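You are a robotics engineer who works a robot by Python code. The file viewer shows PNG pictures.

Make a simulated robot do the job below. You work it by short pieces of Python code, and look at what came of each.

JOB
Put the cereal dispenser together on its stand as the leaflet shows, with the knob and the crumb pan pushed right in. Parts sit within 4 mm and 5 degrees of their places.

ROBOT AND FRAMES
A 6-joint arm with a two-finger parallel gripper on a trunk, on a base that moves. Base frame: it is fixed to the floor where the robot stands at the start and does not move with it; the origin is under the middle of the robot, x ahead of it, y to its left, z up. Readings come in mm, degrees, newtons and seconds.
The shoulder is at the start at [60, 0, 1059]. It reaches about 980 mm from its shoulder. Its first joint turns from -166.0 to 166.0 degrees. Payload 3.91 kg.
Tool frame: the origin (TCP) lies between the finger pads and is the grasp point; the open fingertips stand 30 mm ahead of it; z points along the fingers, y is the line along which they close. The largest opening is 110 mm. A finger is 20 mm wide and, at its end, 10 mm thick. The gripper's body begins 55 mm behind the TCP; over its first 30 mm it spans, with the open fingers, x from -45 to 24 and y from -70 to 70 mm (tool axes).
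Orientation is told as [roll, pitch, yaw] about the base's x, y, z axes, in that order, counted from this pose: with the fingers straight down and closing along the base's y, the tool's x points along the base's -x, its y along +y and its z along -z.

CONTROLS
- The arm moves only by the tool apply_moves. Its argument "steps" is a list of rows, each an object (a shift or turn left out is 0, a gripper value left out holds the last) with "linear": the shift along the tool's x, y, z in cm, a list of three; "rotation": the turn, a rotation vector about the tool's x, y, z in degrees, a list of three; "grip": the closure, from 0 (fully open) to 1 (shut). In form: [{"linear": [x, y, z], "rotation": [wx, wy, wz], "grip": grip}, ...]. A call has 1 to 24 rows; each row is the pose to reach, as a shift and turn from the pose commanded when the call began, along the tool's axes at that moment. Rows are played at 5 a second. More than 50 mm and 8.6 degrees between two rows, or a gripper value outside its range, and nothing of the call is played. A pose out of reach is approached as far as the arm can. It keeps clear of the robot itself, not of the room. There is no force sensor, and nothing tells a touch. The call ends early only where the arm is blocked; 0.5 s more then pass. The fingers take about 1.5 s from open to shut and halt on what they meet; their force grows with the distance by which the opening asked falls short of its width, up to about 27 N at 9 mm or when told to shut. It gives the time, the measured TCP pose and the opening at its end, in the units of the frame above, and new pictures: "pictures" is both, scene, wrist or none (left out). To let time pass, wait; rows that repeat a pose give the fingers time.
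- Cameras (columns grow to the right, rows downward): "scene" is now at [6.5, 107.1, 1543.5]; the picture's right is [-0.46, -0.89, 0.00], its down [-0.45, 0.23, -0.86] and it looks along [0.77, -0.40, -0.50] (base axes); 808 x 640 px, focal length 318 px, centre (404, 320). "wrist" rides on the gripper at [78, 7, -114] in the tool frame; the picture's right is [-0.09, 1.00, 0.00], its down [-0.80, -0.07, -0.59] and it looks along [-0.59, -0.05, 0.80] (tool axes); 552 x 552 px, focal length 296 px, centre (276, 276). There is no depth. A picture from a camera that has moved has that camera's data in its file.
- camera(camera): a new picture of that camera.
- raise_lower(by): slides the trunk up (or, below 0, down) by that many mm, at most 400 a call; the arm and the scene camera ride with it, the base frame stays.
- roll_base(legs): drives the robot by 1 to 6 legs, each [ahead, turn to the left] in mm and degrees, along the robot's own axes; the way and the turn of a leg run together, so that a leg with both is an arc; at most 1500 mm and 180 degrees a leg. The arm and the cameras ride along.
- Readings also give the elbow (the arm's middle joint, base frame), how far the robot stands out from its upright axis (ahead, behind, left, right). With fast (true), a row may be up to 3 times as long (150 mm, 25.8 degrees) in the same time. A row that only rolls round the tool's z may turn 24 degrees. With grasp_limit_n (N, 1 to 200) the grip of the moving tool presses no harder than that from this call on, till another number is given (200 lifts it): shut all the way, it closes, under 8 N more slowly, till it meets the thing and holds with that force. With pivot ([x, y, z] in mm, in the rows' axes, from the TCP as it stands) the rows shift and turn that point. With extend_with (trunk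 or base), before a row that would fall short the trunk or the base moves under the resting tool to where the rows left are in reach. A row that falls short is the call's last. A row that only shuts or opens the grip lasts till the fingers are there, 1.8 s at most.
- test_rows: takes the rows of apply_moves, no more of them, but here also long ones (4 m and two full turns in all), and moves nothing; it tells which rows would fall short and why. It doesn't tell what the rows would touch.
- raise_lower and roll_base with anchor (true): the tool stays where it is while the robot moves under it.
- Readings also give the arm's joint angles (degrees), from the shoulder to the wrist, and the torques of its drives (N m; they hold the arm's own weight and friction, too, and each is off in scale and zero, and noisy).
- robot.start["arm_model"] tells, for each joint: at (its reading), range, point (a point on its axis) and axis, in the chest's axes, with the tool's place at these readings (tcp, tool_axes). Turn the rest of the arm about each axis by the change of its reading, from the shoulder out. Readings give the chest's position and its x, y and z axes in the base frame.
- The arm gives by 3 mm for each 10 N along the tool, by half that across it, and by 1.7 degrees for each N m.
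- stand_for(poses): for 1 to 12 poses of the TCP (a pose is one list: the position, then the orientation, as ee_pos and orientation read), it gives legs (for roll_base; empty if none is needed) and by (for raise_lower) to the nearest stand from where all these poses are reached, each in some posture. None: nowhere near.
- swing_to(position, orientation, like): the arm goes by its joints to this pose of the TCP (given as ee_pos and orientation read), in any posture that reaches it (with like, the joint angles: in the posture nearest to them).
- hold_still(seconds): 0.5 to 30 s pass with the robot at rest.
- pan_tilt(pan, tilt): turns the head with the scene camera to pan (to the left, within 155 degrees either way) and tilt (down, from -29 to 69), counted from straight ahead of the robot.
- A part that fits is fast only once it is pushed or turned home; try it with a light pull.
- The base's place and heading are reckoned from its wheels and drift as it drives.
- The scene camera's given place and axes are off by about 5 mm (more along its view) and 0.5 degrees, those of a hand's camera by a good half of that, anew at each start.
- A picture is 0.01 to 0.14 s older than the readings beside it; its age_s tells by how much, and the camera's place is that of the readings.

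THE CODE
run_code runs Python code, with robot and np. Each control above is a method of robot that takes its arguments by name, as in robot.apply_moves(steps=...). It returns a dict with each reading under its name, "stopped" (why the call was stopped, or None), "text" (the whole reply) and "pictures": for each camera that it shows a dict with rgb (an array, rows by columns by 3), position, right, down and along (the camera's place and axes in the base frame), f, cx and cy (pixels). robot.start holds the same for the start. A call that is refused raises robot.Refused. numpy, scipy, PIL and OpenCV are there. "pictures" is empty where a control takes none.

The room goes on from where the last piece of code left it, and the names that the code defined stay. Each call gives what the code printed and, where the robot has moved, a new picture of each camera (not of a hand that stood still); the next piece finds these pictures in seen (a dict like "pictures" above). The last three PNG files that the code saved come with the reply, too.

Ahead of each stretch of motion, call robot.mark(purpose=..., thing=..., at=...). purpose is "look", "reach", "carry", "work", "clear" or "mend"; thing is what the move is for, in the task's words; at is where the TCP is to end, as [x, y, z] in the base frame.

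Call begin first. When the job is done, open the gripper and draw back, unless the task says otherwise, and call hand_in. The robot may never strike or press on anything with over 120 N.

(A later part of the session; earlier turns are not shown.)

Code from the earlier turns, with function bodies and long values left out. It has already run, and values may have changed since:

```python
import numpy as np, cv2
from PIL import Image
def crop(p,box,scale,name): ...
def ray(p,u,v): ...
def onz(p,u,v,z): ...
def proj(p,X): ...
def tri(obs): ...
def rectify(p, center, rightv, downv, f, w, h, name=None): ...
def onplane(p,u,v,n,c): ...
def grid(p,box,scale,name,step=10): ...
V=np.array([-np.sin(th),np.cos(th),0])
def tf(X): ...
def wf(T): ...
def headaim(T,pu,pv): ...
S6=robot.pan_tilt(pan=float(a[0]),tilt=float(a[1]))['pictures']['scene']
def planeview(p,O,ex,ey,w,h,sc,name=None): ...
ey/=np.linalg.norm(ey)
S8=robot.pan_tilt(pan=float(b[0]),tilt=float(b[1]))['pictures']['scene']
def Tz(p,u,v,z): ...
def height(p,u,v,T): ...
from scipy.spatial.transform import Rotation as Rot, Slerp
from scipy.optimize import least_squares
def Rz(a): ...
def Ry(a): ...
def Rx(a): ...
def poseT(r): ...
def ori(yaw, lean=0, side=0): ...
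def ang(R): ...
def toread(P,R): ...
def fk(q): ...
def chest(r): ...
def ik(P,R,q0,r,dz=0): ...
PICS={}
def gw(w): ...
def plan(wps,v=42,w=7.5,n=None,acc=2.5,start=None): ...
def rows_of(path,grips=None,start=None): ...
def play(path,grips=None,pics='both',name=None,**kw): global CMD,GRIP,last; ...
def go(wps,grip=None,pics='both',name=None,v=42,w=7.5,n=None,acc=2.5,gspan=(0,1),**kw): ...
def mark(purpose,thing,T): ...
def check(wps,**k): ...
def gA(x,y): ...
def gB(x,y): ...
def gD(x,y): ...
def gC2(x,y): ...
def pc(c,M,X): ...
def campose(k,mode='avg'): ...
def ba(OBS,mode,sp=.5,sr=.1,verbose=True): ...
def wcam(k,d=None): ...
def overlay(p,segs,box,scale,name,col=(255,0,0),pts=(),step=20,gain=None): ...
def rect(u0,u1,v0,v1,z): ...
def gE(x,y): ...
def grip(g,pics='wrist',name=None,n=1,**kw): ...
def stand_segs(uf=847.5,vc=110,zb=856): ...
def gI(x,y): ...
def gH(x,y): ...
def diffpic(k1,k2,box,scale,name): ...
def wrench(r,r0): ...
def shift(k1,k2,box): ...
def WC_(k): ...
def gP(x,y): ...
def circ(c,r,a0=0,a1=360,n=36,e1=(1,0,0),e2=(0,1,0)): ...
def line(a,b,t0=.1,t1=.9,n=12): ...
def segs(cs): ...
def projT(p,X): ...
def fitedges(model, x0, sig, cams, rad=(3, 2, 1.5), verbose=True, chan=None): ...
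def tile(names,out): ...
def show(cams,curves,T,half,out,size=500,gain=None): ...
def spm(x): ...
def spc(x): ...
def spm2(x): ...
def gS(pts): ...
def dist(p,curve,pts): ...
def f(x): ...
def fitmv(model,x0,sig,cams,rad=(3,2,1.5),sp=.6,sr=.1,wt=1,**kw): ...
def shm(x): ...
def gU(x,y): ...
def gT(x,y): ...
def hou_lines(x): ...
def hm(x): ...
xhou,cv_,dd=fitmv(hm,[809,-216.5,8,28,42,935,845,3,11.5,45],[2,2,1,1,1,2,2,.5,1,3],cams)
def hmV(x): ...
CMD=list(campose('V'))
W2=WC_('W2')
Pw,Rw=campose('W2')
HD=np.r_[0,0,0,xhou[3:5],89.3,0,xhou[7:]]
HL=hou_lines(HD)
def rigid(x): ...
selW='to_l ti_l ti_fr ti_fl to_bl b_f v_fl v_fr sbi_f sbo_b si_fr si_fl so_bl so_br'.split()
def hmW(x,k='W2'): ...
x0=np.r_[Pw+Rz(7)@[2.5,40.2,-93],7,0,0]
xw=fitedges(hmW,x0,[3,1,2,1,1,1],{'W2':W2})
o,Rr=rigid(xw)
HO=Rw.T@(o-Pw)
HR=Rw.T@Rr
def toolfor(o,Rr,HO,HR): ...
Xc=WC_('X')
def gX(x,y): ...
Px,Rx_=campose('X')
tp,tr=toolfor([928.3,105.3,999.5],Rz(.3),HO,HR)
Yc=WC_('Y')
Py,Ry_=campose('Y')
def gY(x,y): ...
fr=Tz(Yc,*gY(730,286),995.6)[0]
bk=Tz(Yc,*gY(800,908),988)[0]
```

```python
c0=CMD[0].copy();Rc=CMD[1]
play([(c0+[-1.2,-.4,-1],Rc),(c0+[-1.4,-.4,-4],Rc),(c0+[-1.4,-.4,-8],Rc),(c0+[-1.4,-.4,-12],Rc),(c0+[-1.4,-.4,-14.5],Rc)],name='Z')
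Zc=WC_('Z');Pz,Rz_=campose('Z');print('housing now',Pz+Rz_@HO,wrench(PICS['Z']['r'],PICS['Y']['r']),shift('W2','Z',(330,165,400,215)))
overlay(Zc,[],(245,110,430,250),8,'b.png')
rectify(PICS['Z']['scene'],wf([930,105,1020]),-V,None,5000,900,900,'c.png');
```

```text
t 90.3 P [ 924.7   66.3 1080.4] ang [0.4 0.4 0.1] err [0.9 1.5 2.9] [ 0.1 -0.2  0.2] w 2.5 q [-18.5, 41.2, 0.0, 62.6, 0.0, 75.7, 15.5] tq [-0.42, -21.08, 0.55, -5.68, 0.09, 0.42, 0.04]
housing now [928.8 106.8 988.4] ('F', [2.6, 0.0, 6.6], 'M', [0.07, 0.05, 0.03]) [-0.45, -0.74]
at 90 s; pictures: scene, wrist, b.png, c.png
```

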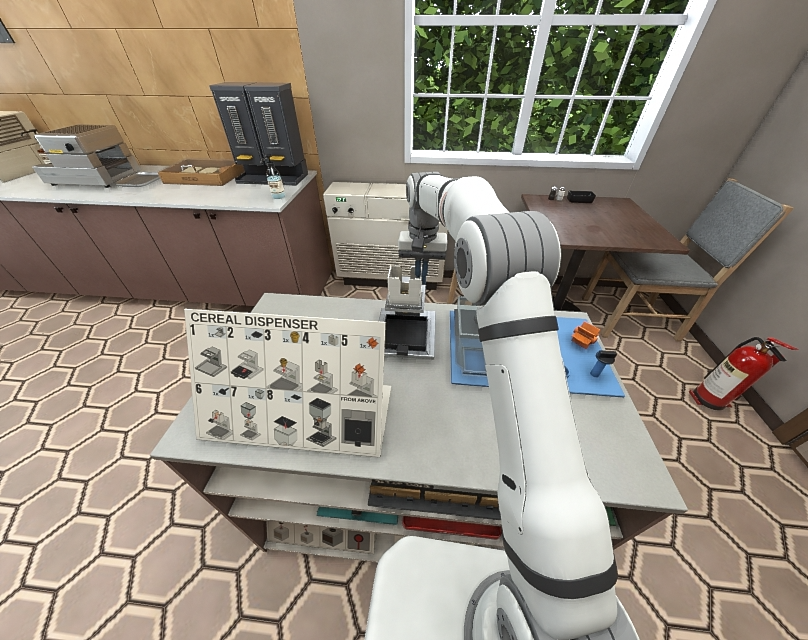

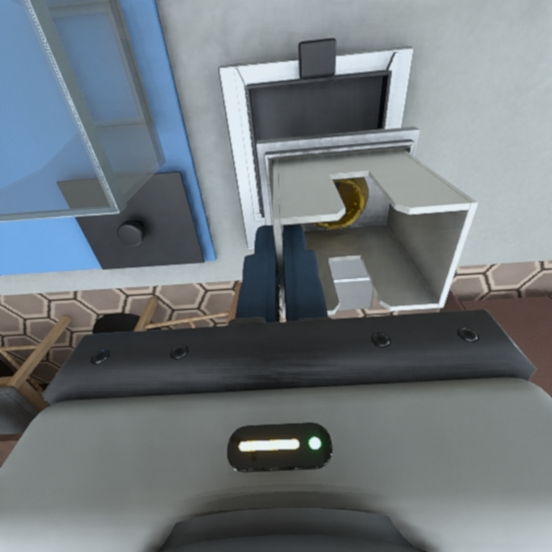

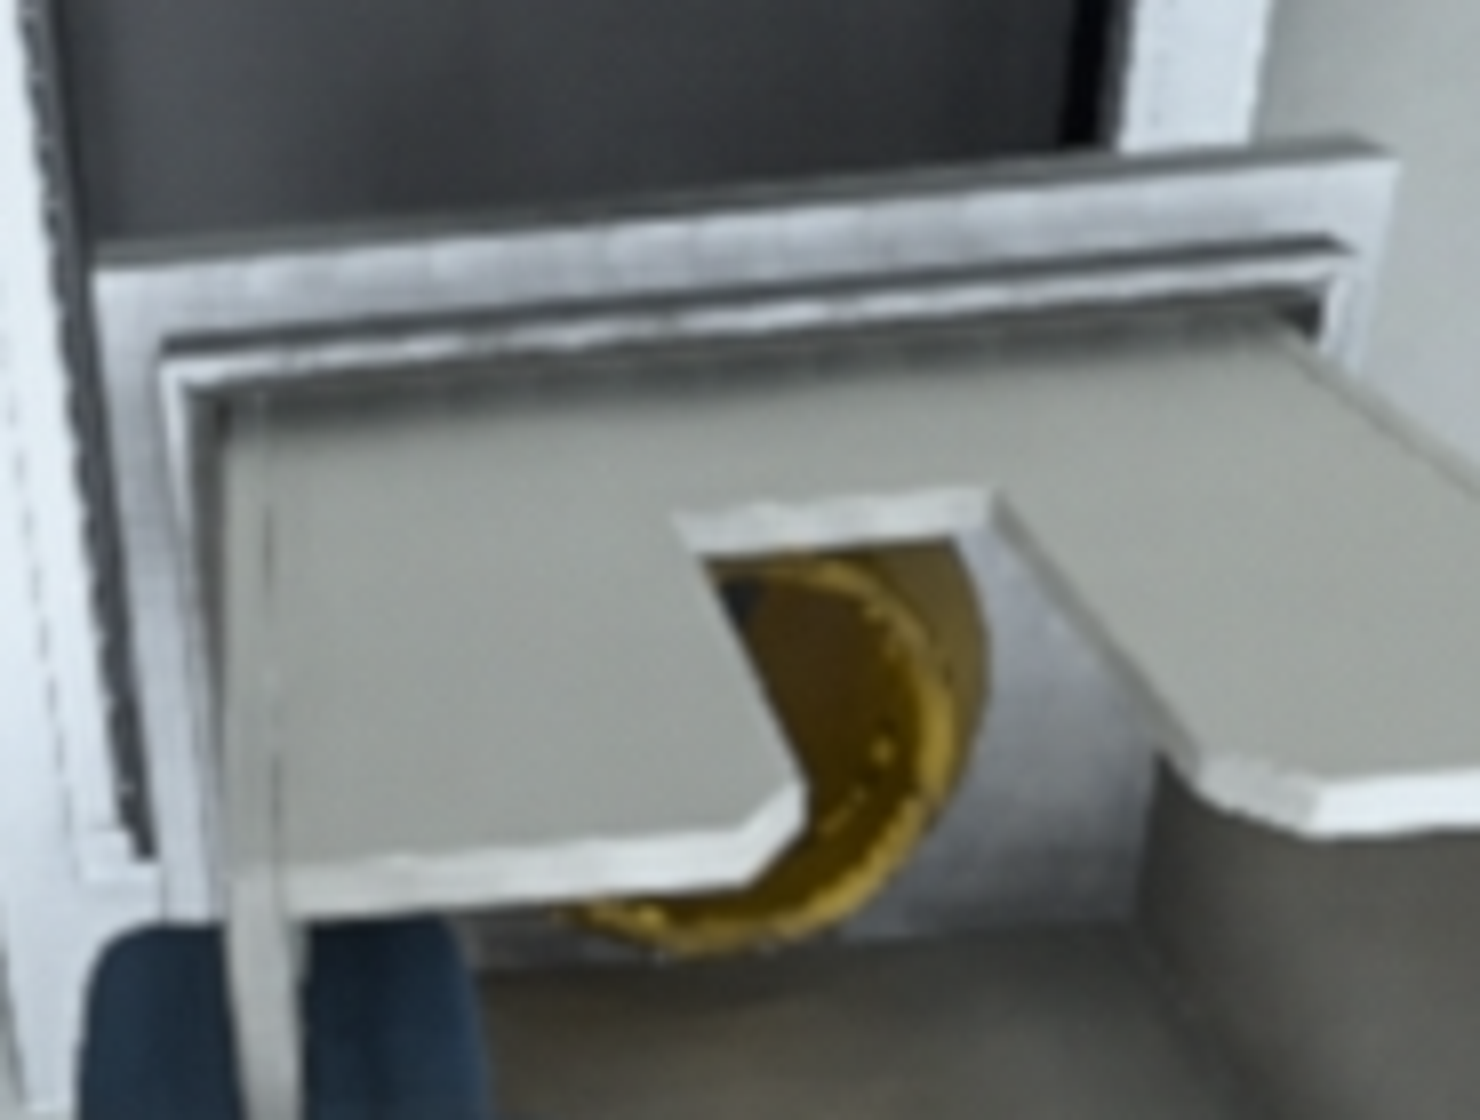

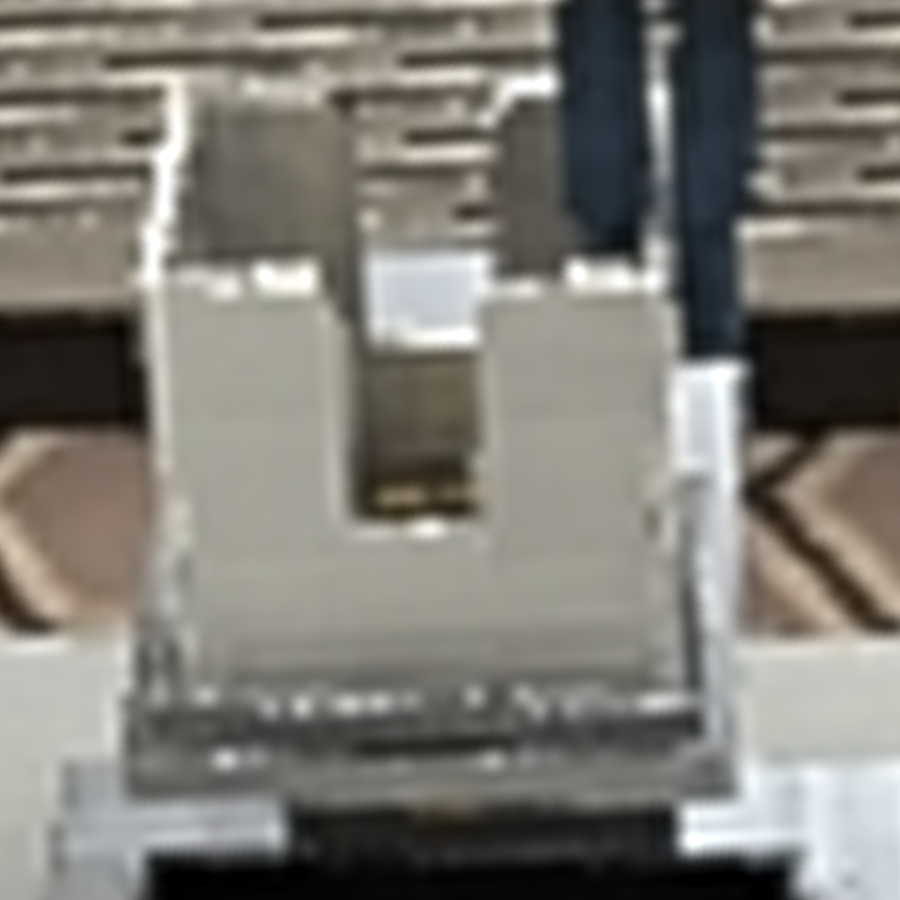

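```python
HOUS=(Pz+Rz_@HO,Rz_@HR)
cams={k:WC_(k) for k in ['B','C','D','G','E','V','W2']}
def wheel_fr(x):
    c=np.array(x[:3]);Rr=Rz(x[3])@Ry(x[10] if len(x)>10 else 0)@Rx(x[4]);return c,Rr
def wheel_curves(x):
    c,Rr=wheel_fr(x);Rp,lp,rh,lh,hexr=x[5:10];D={};T=lambda P:np.array(P)@Rr.T+c
    for i in range(6):
        a=np.radians(60*i);e=np.array([0,np.cos(a),np.sin(a)]);ax=np.array([1.,0,0])
        D['tip%d'%i]=T(line(e*Rp-ax*lp,e*Rp+ax*lp,0,1,8))
        D['p%d'%i]=T(line(e*rh+ax*lp,e*Rp+ax*lp,0,1,6));D['m%d'%i]=T(line(e*rh-ax*lp,e*Rp-ax*lp,0,1,6))
    D['hp']=T(circ([lh,0,0],rh,0,360,30,(0,1,0),(0,0,1)));D['hm']=T(circ([-lh,0,0],rh,0,360,30,(0,1,0),(0,0,1)))
    D['xp']=T(circ([lh,0,0],hexr,30,390,7,(0,1,0),(0,0,1)))
    return D
# hand-picked corners of the paddles (mid-thickness) and the bore
gd=lambda x,y:(400+x/10,215+y/10);ge=lambda x,y:(430+x/10,250+y/10);gc=lambda x,y:(270+x/9,220+y/9)
pts={'bore':[('D',gd(402,370)),('E',ge(513,495)),('C',gc(654,348))],
 'h_l_p':[('D',gd(62,652)),('C',gc(347,450))],'h_l_m':[('D',gd(340,938)),('C',gc(403,772))],
 'h_r_p':[('D',gd(876,157)),('C',gc(978,354)),('E',ge(1107,272))],'h_r_m':[('D',gd(1115,521)),('C',gc(972,690))],
 'u_l_p':[('D',gd(402,780)),('C',gc(540,584))],'u_r_p':[('D',gd(855,524)),('C',gc(872,542)),('E',ge(1135,770))],
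 'b_l_p':[('D',gd(123,340)),('C',gc(470,288)),('E',ge(122,385))],'b_r_p':[('D',gd(490,98)),('C',gc(765,238)),('E',ge(578,135))]}
def wp(x):
    c,Rr=wheel_fr(x);Rp,lp,rh,lh=x[5:9];o={'bore':Rr@[lh,0,0]+c}
    for n,i,sg in [('h_l_p',0,1),('h_l_m',0,-1),('h_r_p',3,1),('h_r_m',3,-1),('u_l_p',1,1),('u_r_p',2,1),('b_l_p',5,1),('b_r_p',4,1)]:
        a=np.radians(60*i);o[n]=Rr@[sg*lp,Rp*np.cos(a),Rp*np.sin(a)]+c
    return o
def f(x):
    o=wp(x);return np.concatenate([projT(cams[k],[o[n]])[0]-uv for n in pts for k,uv in pts[n]]+[[x[7]-10,x[9]-5.5]])
o=least_squares(f,[958,-420,875,44,0,34,23,10,32,5.5]);xwh=o.x;print(xwh,np.abs(o.fun).mean())
cv_=[(None,c) for c in wheel_curves(xwh).values()]
show({k:cams[k] for k in ['B','D','E']},cv_,xwh[:3],55,'a.png',560)
show({k:cams[k] for k in ['C','V','W2']},cv_,xwh[:3],55,'b.png',560)
c,Rr=wheel_fr(xwh)
ims=[planeview(cams[k],wf(c+Rr@[xwh[8],-14,14]),wf(Rr[:,1]),wf(-Rr[:,2]),28,28,18) for k in 'DEG']
Image.fromarray(np.hstack(ims)).save('c.png')
```

```text
[ 953.4 -418.8  876.8   44.3   -0.4   33.3   24.2   10.    31.1    5.5] 0.37357686039247245
at 90 s; pictures: a.png, b.png, c.png
```

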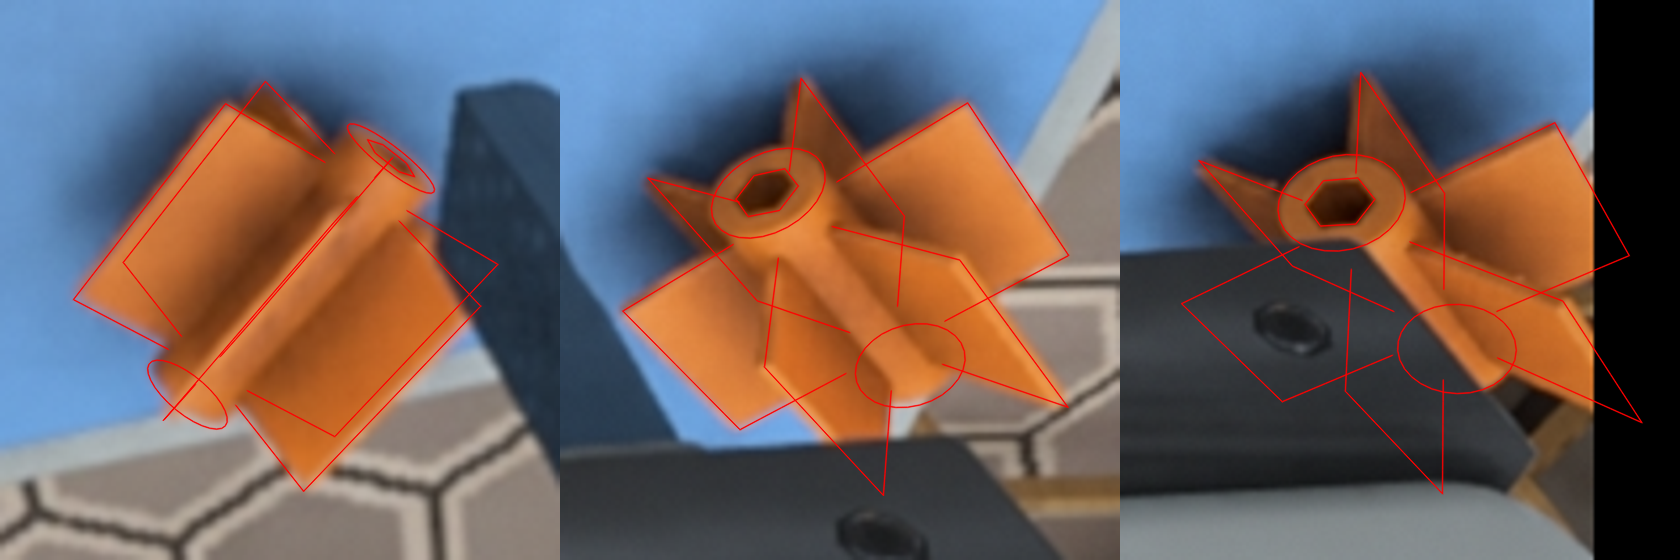

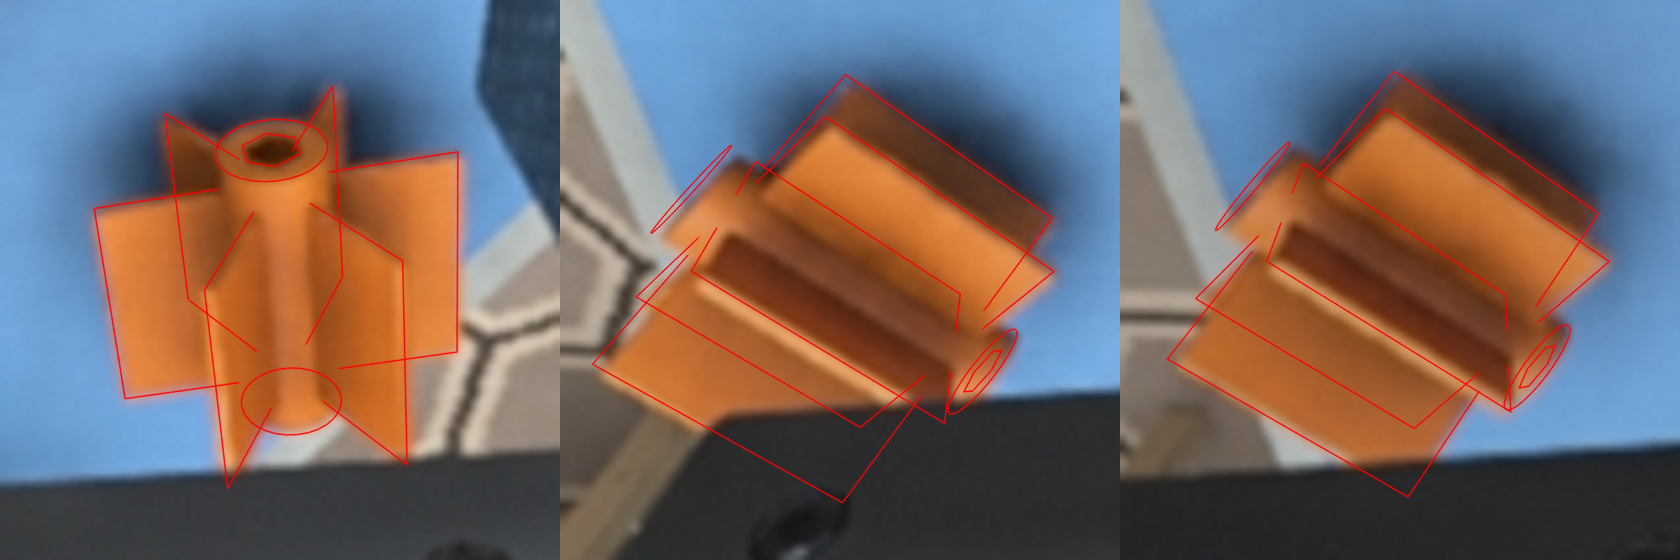

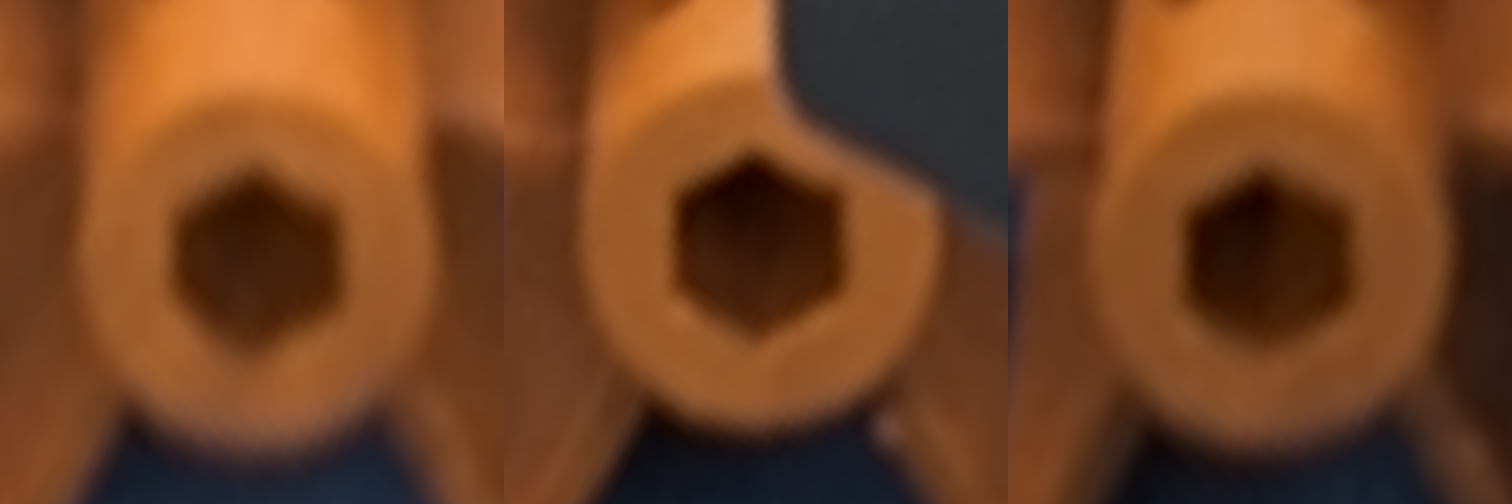

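```python
H=WC_('H')
a=planeview(H,wf([708,200,1100])+ey*20,-V,ey,80,130,9)
b=planeview(S8,wf([711,202,1100])+ey*20,-V,ey,80,130,9)
Image.fromarray(np.hstack([a,b])).save('a.png')
g=lambda im:(255*(im/255.)**.55).astype(np.uint8)
a=planeview(S8,wf([712,400,1108])+wf([0,-108,0])+ey*205,-V,ey,60,60,12)
b=planeview(S6,wf([712,570,1108])+wf([0,-45,0])+ey*165,-V,ey,70,120,8)
Image.fromarray(g(a)).save('b.png');Image.fromarray(g(b)).save('c.png')
```

```text
at 90 s; pictures: a.png, b.png, c.png
```

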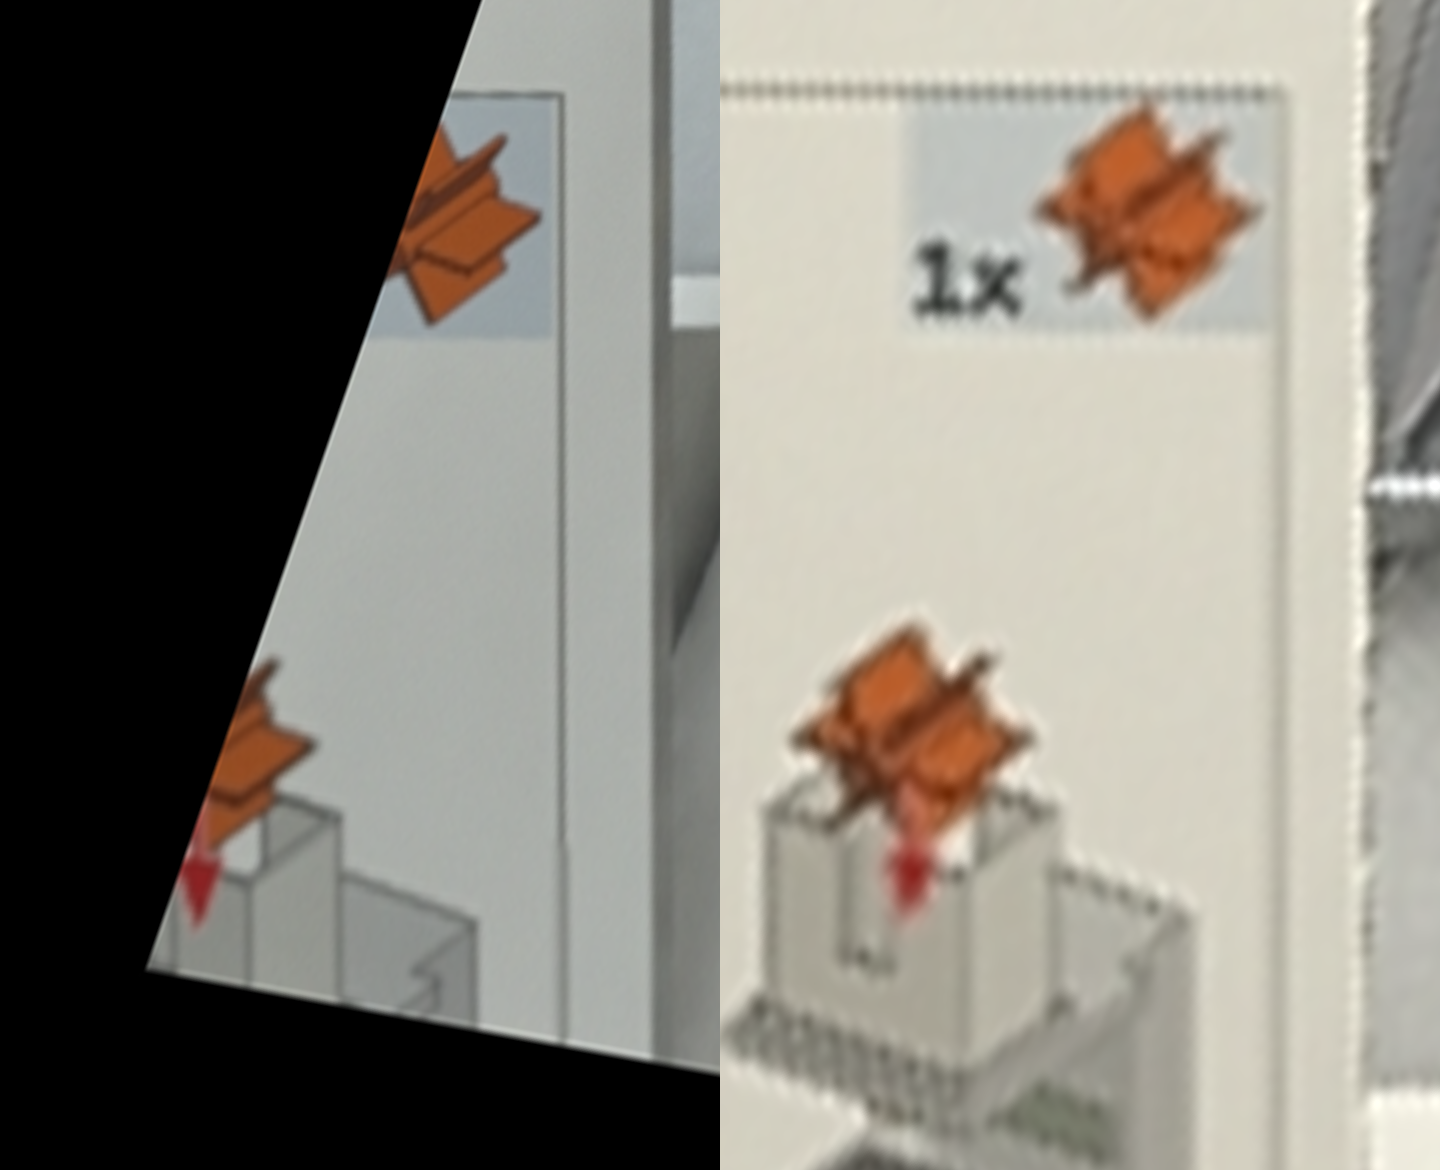

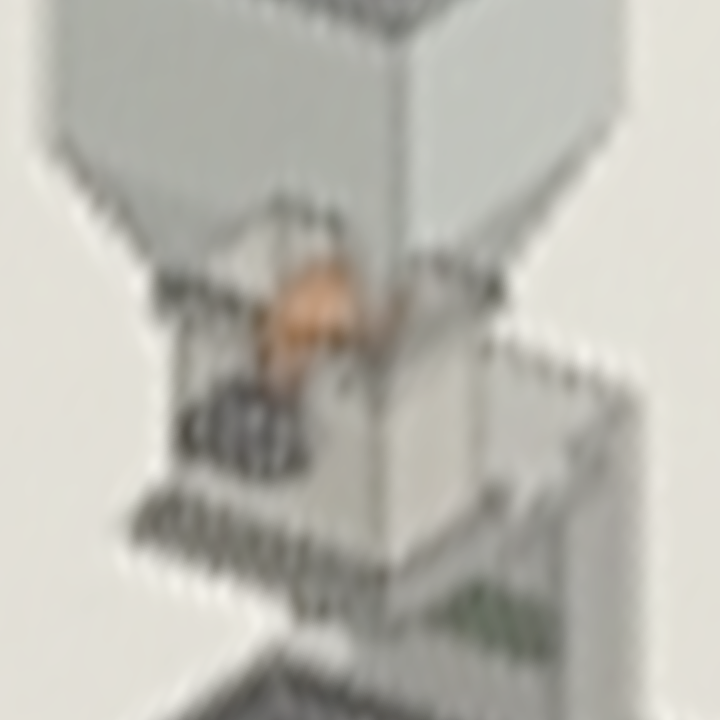

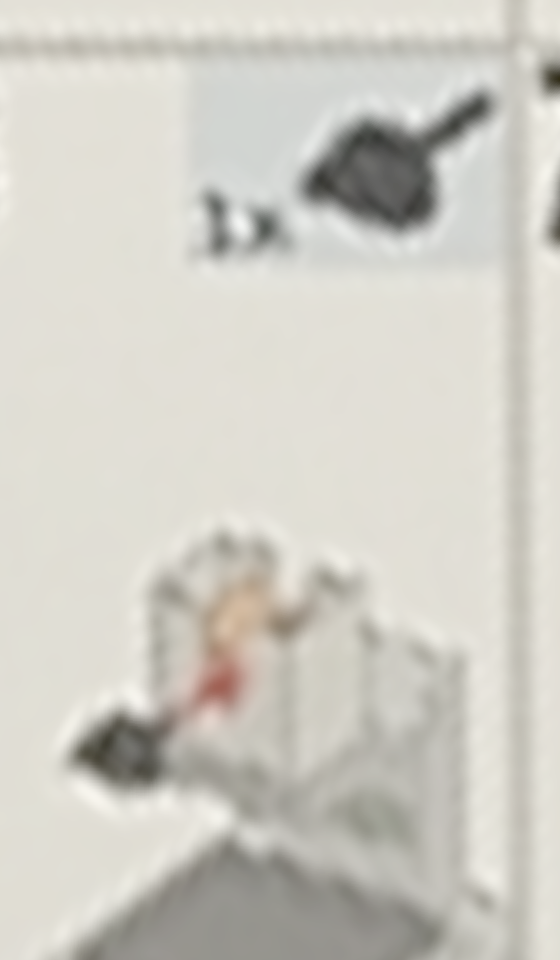

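```python
mark('clear','housing',[925,62,1130])
play([(CMD[0]+[0.5,0.5,2.3],CMD[1])],None,None)
grip(gw(20),pics=None)
mark('reach','paddle wheel',[953.4,-418.8,895])
wy=xwh[3]-90
go([([925,65,1120],ori(0.3)),([925,20,1135],ori(-3)),([935,-200,1100],ori(-25)),([950,-390,1010],ori(-43)),([953.4,-418.8,945],ori(wy))],grip=gw(86),gspan=(.25,.85),name='a1')
A1=WC_('a1')
overlay(A1,segs(wheel_curves(xwh).values()),(170,130,400,330),6,'a.png')
rectify(PICS['a1']['scene'],wf([930,105,1020]),-V,None,5000,900,900,'c.png');
```

```text
t 90.6 P [ 925.1   66.6 1080.3] ang [0.4 0.2 0. ] err [0.8 1.3 0.5] [-0.   0.   0.2] w 2.5 q [-18.5, 41.4, 0.0, 62.3, 0.0, 76.1, 15.6] tq [-1.3, -23.32, 0.79, -7.84, 0.3, 0.02, 0.05]
t 91.4 P [ 924.5   67.  1078.8] ang [ 0.2  0.1 -0. ] err [ 0.2  1.7 -1. ] [-0.   0.1 -0.1] w 20.4 q [-18.5, 41.5, 0.0, 62.4, 0.0, 76.0, 15.9] tq [-0.07, -25.42, 0.61, -8.83, -0.05, -0.08, 0.08]
t 95.4 P [ 953.  -418.9  943.3] ang [-45.9   0.2   0.2] err [-0.4 -0.1 -1.7] [-0.  -0.3 -0.1] w 85.7 q [22.1, 60.3, 0.0, 47.7, 0.1, 71.8, 21.3] tq [0.2, -29.91, 0.44, -8.32, -0.11, -0.06, -0.04]
at 95 s; pictures: scene, wrist, a.png, c.png
```

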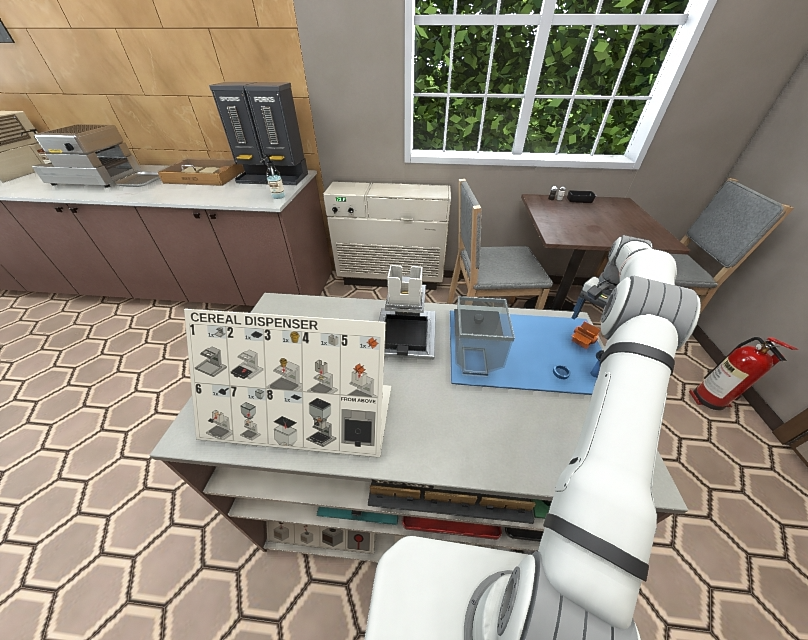

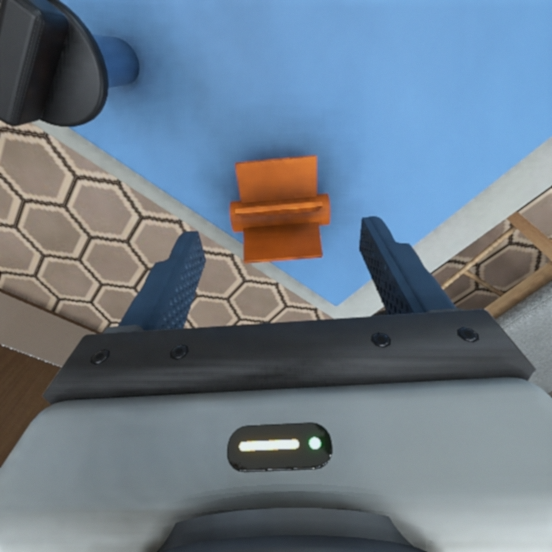

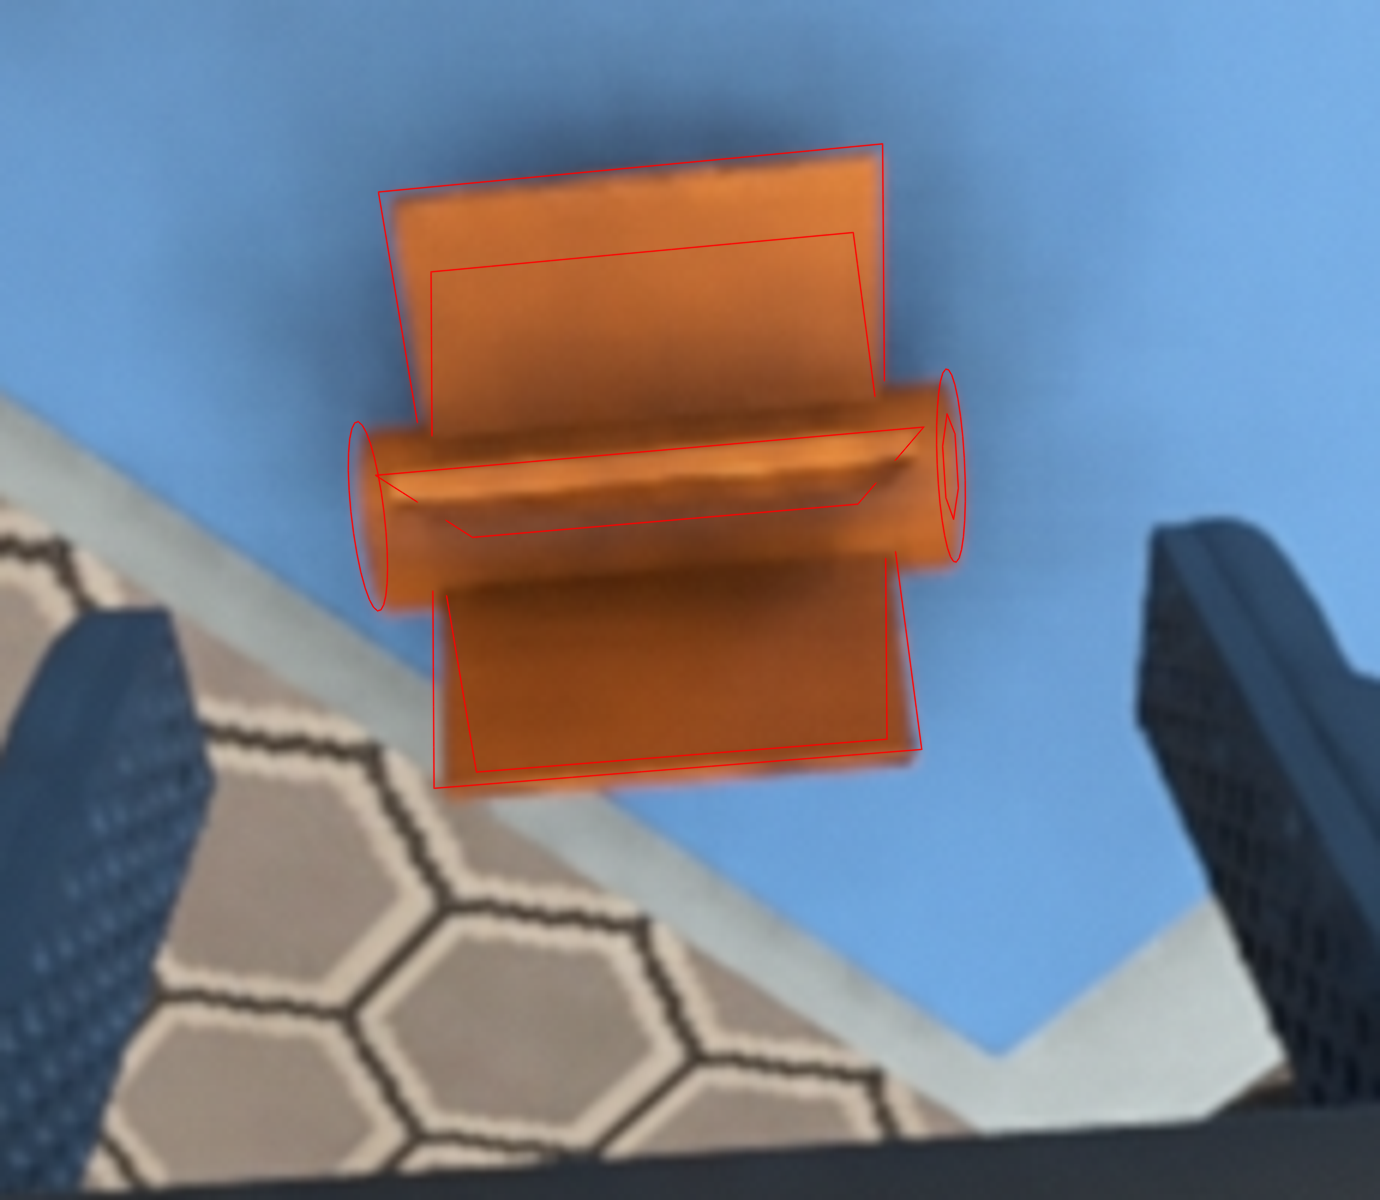

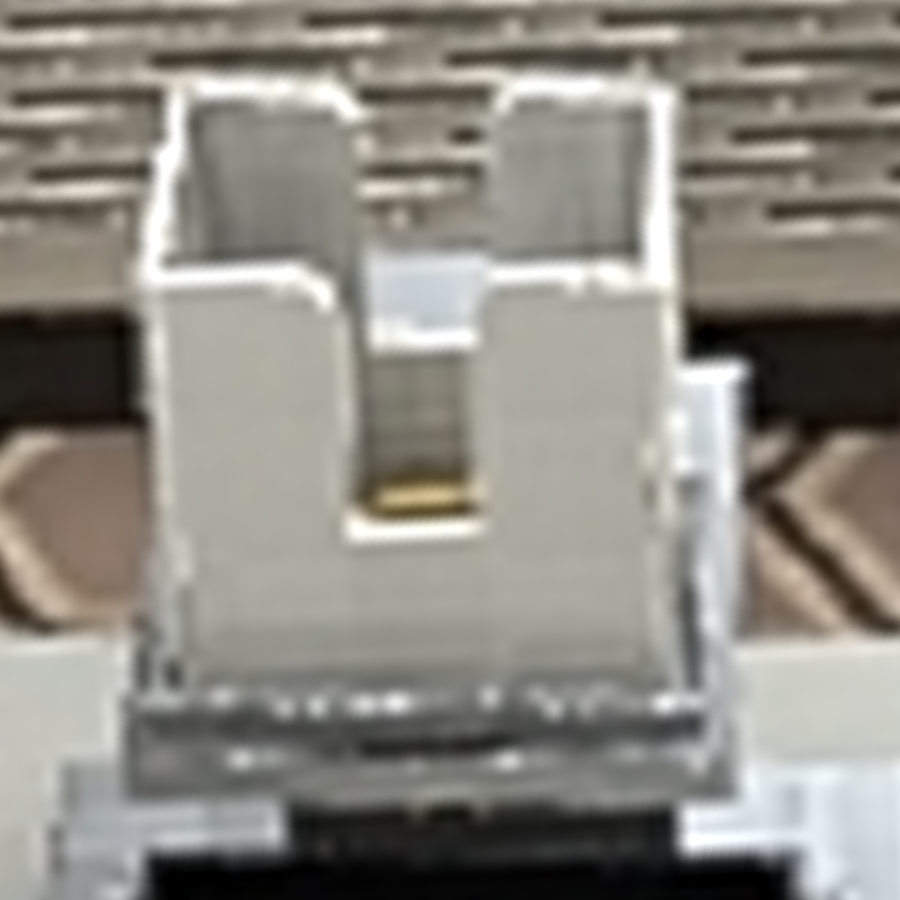

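```python
g=np.array([954.4,-419.8,895.5])
go([(g,ori(wy))],grip=gw(76),gspan=(.6,1),v=16,pics=None)
grip(1.0,name='a2')
mark('carry','paddle wheel',[929,106.5,1056])
go([(g+[-2,3,60],ori(wy-3))],v=25,name='a3')
diffpic('a2','a3',(170,150,400,330),6,'a.png')
overlay(WC_('a3'),[],(170,150,400,330),6,'b.png')
```

```text
t 97.1 P [ 954.8 -419.   894.7] ang [-45.8   0.1   0.2] err [ 0.4  0.8 -0.8] [ 0.1 -0.2 -0.1] w 76.1 q [21.9, 63.5, 0.0, 48.7, 0.1, 67.7, 21.4] tq [0.15, -30.15, 0.62, -8.18, -0.01, -0.12, -0.02]
t 98.1 P [ 954.8 -419.1  894.5] ang [-45.8   0.1   0.2] err [ 0.4  0.7 -1. ] [ 0.1 -0.2 -0.1] w 61.6 q [21.9, 63.6, 0.0, 48.6, 0.1, 67.8, 21.4] tq [0.16, -28.94, 0.63, -8.6, -0.01, -0.08, 0.06]
t 99.5 P [ 953.1 -414.8  956. ] ang [-48.9   0.2   0.1] err [0.7 2.  0.5] [-0.1 -0.2 -0.1] w 61.6 q [21.8, 59.2, 0.0, 47.9, 0.0, 72.8, 24.6] tq [-0.03, -28.86, 0.73, -9.37, -0.04, 0.09, 0.04]
at 99 s; pictures: scene, wrist, a.png, b.png
```

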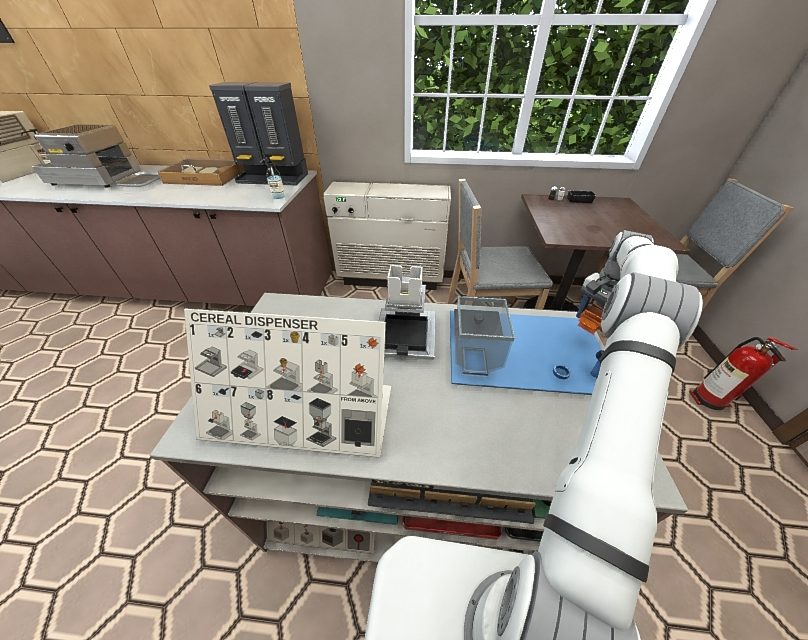

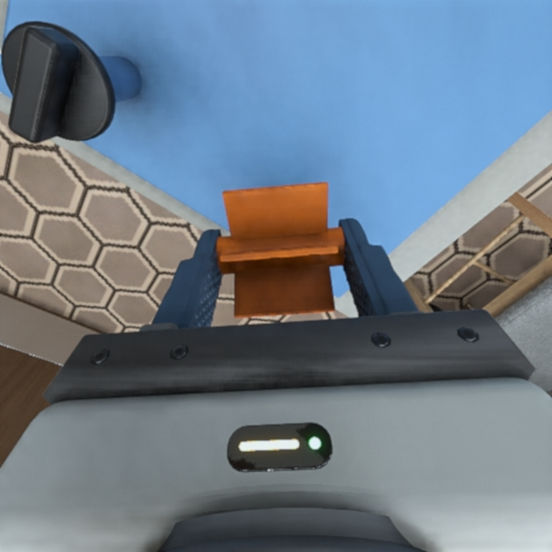

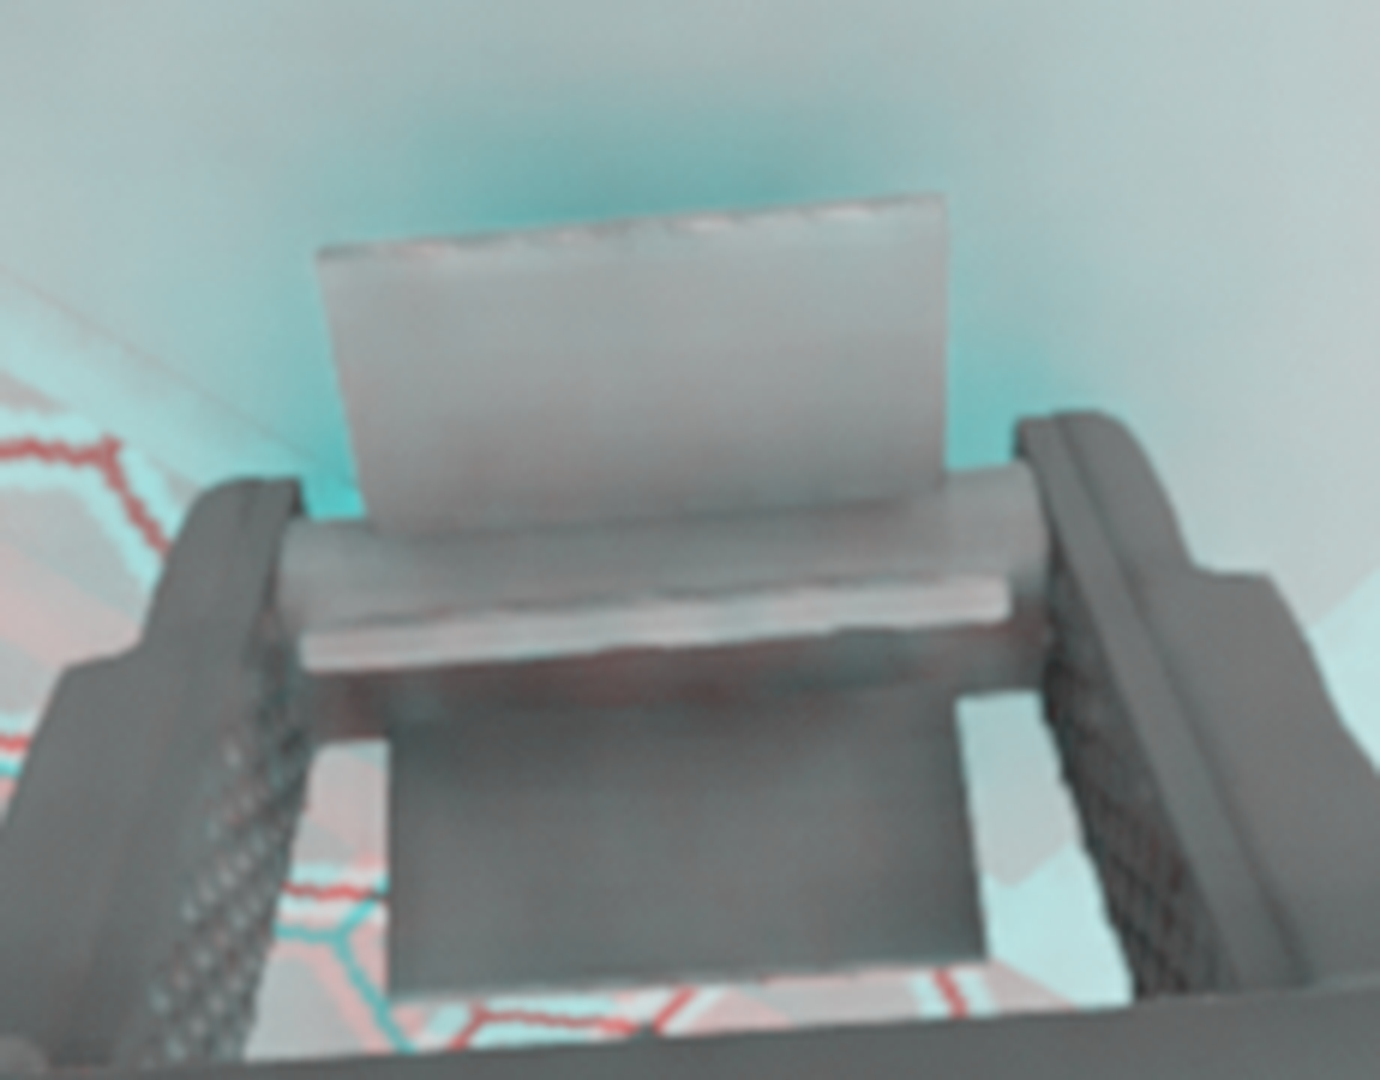

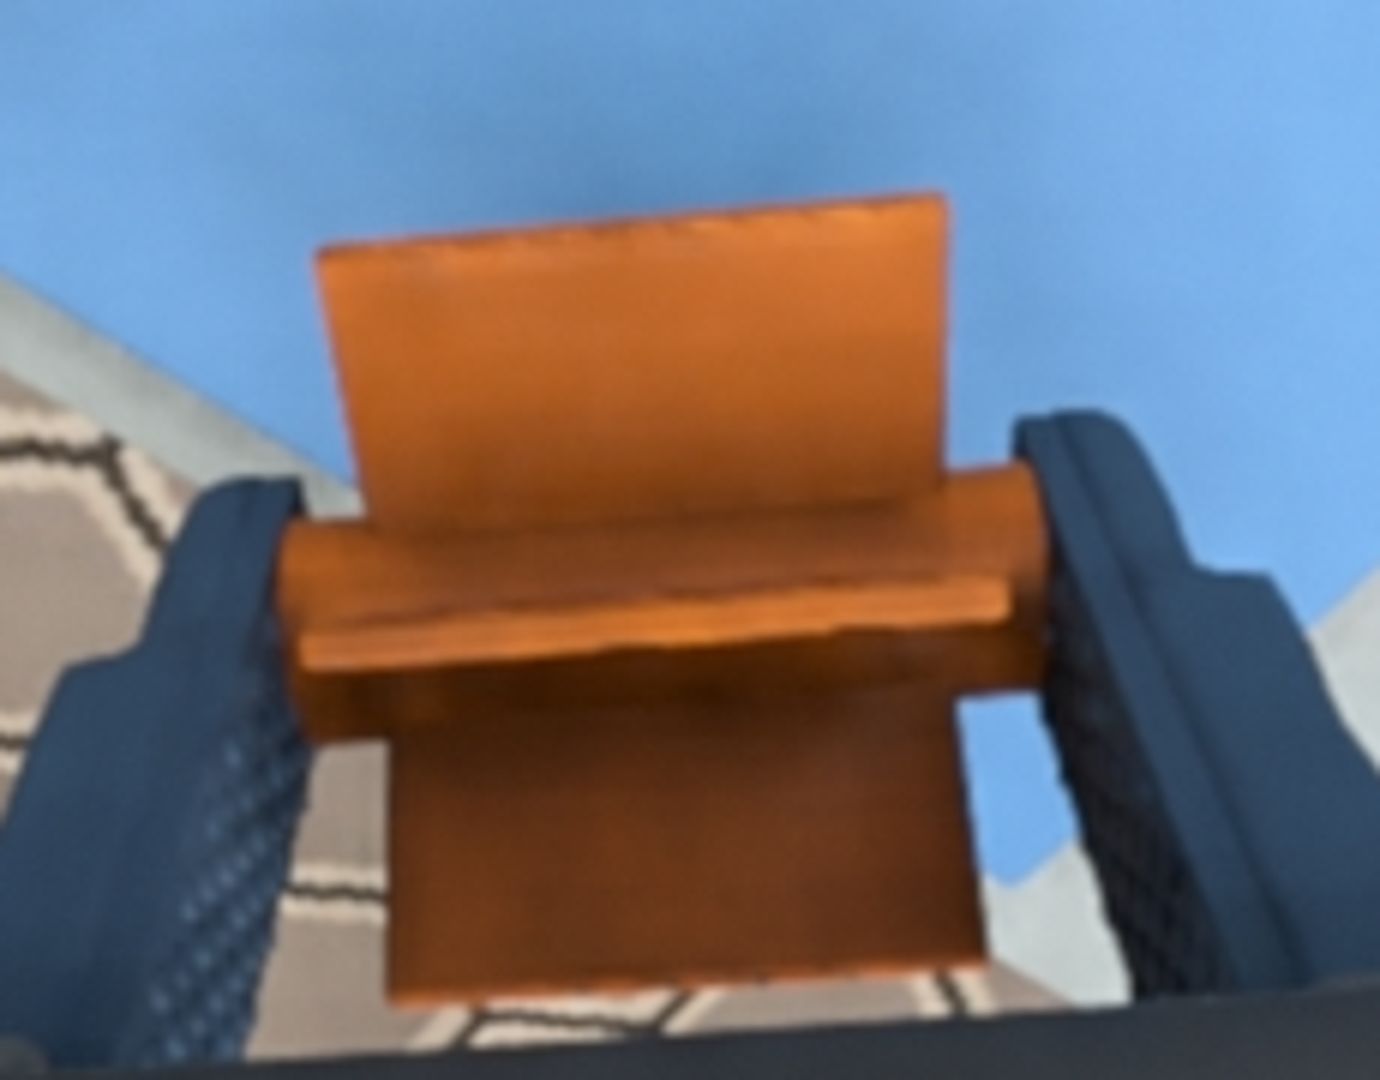

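```python
A3=WC_('a3');Pa,Ra=campose('a3')
def cylsil(p,c,ax,r_,t0,t1,n=4):
    o=tf(p['position']);d=o-c;d=d-ax*(d@ax);Dd=np.linalg.norm(d);d/=Dd;e=np.cross(ax,d);ca=r_/Dd;sa=np.sqrt(1-ca*ca)
    return [line(c+r_*(ca*d+sg*sa*e)+ax*t0,c+r_*(ca*d+sg*sa*e)+ax*t1,0,1,n) for sg in (1,-1)]
def wm(x,k='a3',p=A3):
    c=np.array(x[:3]);Rr=Rz(x[3])@Ry(x[4])@Rx(x[5]);Rp,lp,rh=x[6:9];T=lambda P:np.array(P)@Rr.T+c;ax=np.array([1.,0,0])
    def pe(i,r_,t):
        a=np.radians(60*i);return r_*np.array([0,np.cos(a),np.sin(a)])+t*np.array([0,-np.sin(a),np.cos(a)])
    cs=[T(line(pe(0,Rp,-1.5)-ax*lp,pe(0,Rp,-1.5)+ax*lp)),T(line(pe(2,Rp,1.5)-ax*lp,pe(2,Rp,1.5)+ax*lp)),T(line(pe(1,Rp,1.5)-ax*lp,pe(1,Rp,1.5)+ax*lp))]
    for sg in (1,-1):
        cs+=[T(line(pe(0,14,1.5)+ax*lp*sg,pe(0,Rp,1.5)+ax*lp*sg,n=6)),T(line(pe(2,16,-1.5)+ax*lp*sg,pe(2,Rp,-1.5)+ax*lp*sg,n=6))]
        cs+=cylsil(p,c,Rr[:,0],rh,sg*25,sg*29)
    return [(k,c_) for c_ in cs]
xw3=fitedges(wm,[*(Pa+[0,0,-18]),41.1,0,0,33,23.5,10],[2,2,2,1,1,1,1,1,.5],{'a3':A3})
WO=Ra.T@(xw3[:3]-Pa);WR=Ra.T@Rz(xw3[3])@Ry(xw3[4])@Rx(xw3[5]);print(WO,ang(Ra))
overlay(A3,segs([c for _,c in wm(xw3)]),(170,150,400,330),6,'a.png')
print(HOUS[0],Rot.from_matrix(HOUS[1]).as_euler('ZYX',degrees=True))
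tp,tr=toolfor([929,106.4,1125],Rz(.4),WO,WR);print(tp,ang(tr))
go([([945,-340,1050],ori(-58)),([935,-170,1130],ori(-72)),([930,30,1158],ori(-86)),(tp,tr)],name='a4',v=40)
A4=WC_('a4')
overlay(A4,[],(170,90,400,330),5.5,'b.png')
```

```text
fit [952.87, -414.91, 938.17, 40.94, 0.07, 0.27, 32.95, 23.27, 9.6] med res 0.15 n 76 / 76
[ 0.3 -0.1 18.3] [-48.9   0.2   0.1]
[928.8 106.8 988.4] [ 0.4 -0.2  0.1]
[ 929.1  106.2 1143.3] [-89.4   0.4   0.2]
t 103.5 P [ 930.9  107.4 1141.3] ang [-89.4   0.3   0.1] err [ 1.8  1.2 -2. ] [0.1 0.1 0.1] w 61.6 q [-21.8, 44.9, 0.0, 46.4, -0.3, 88.7, 108.6] tq [-0.25, -26.81, 0.51, -8.59, 0.11, -0.1, -0.06]
at 103 s; pictures: scene, wrist, a.png, b.png
```

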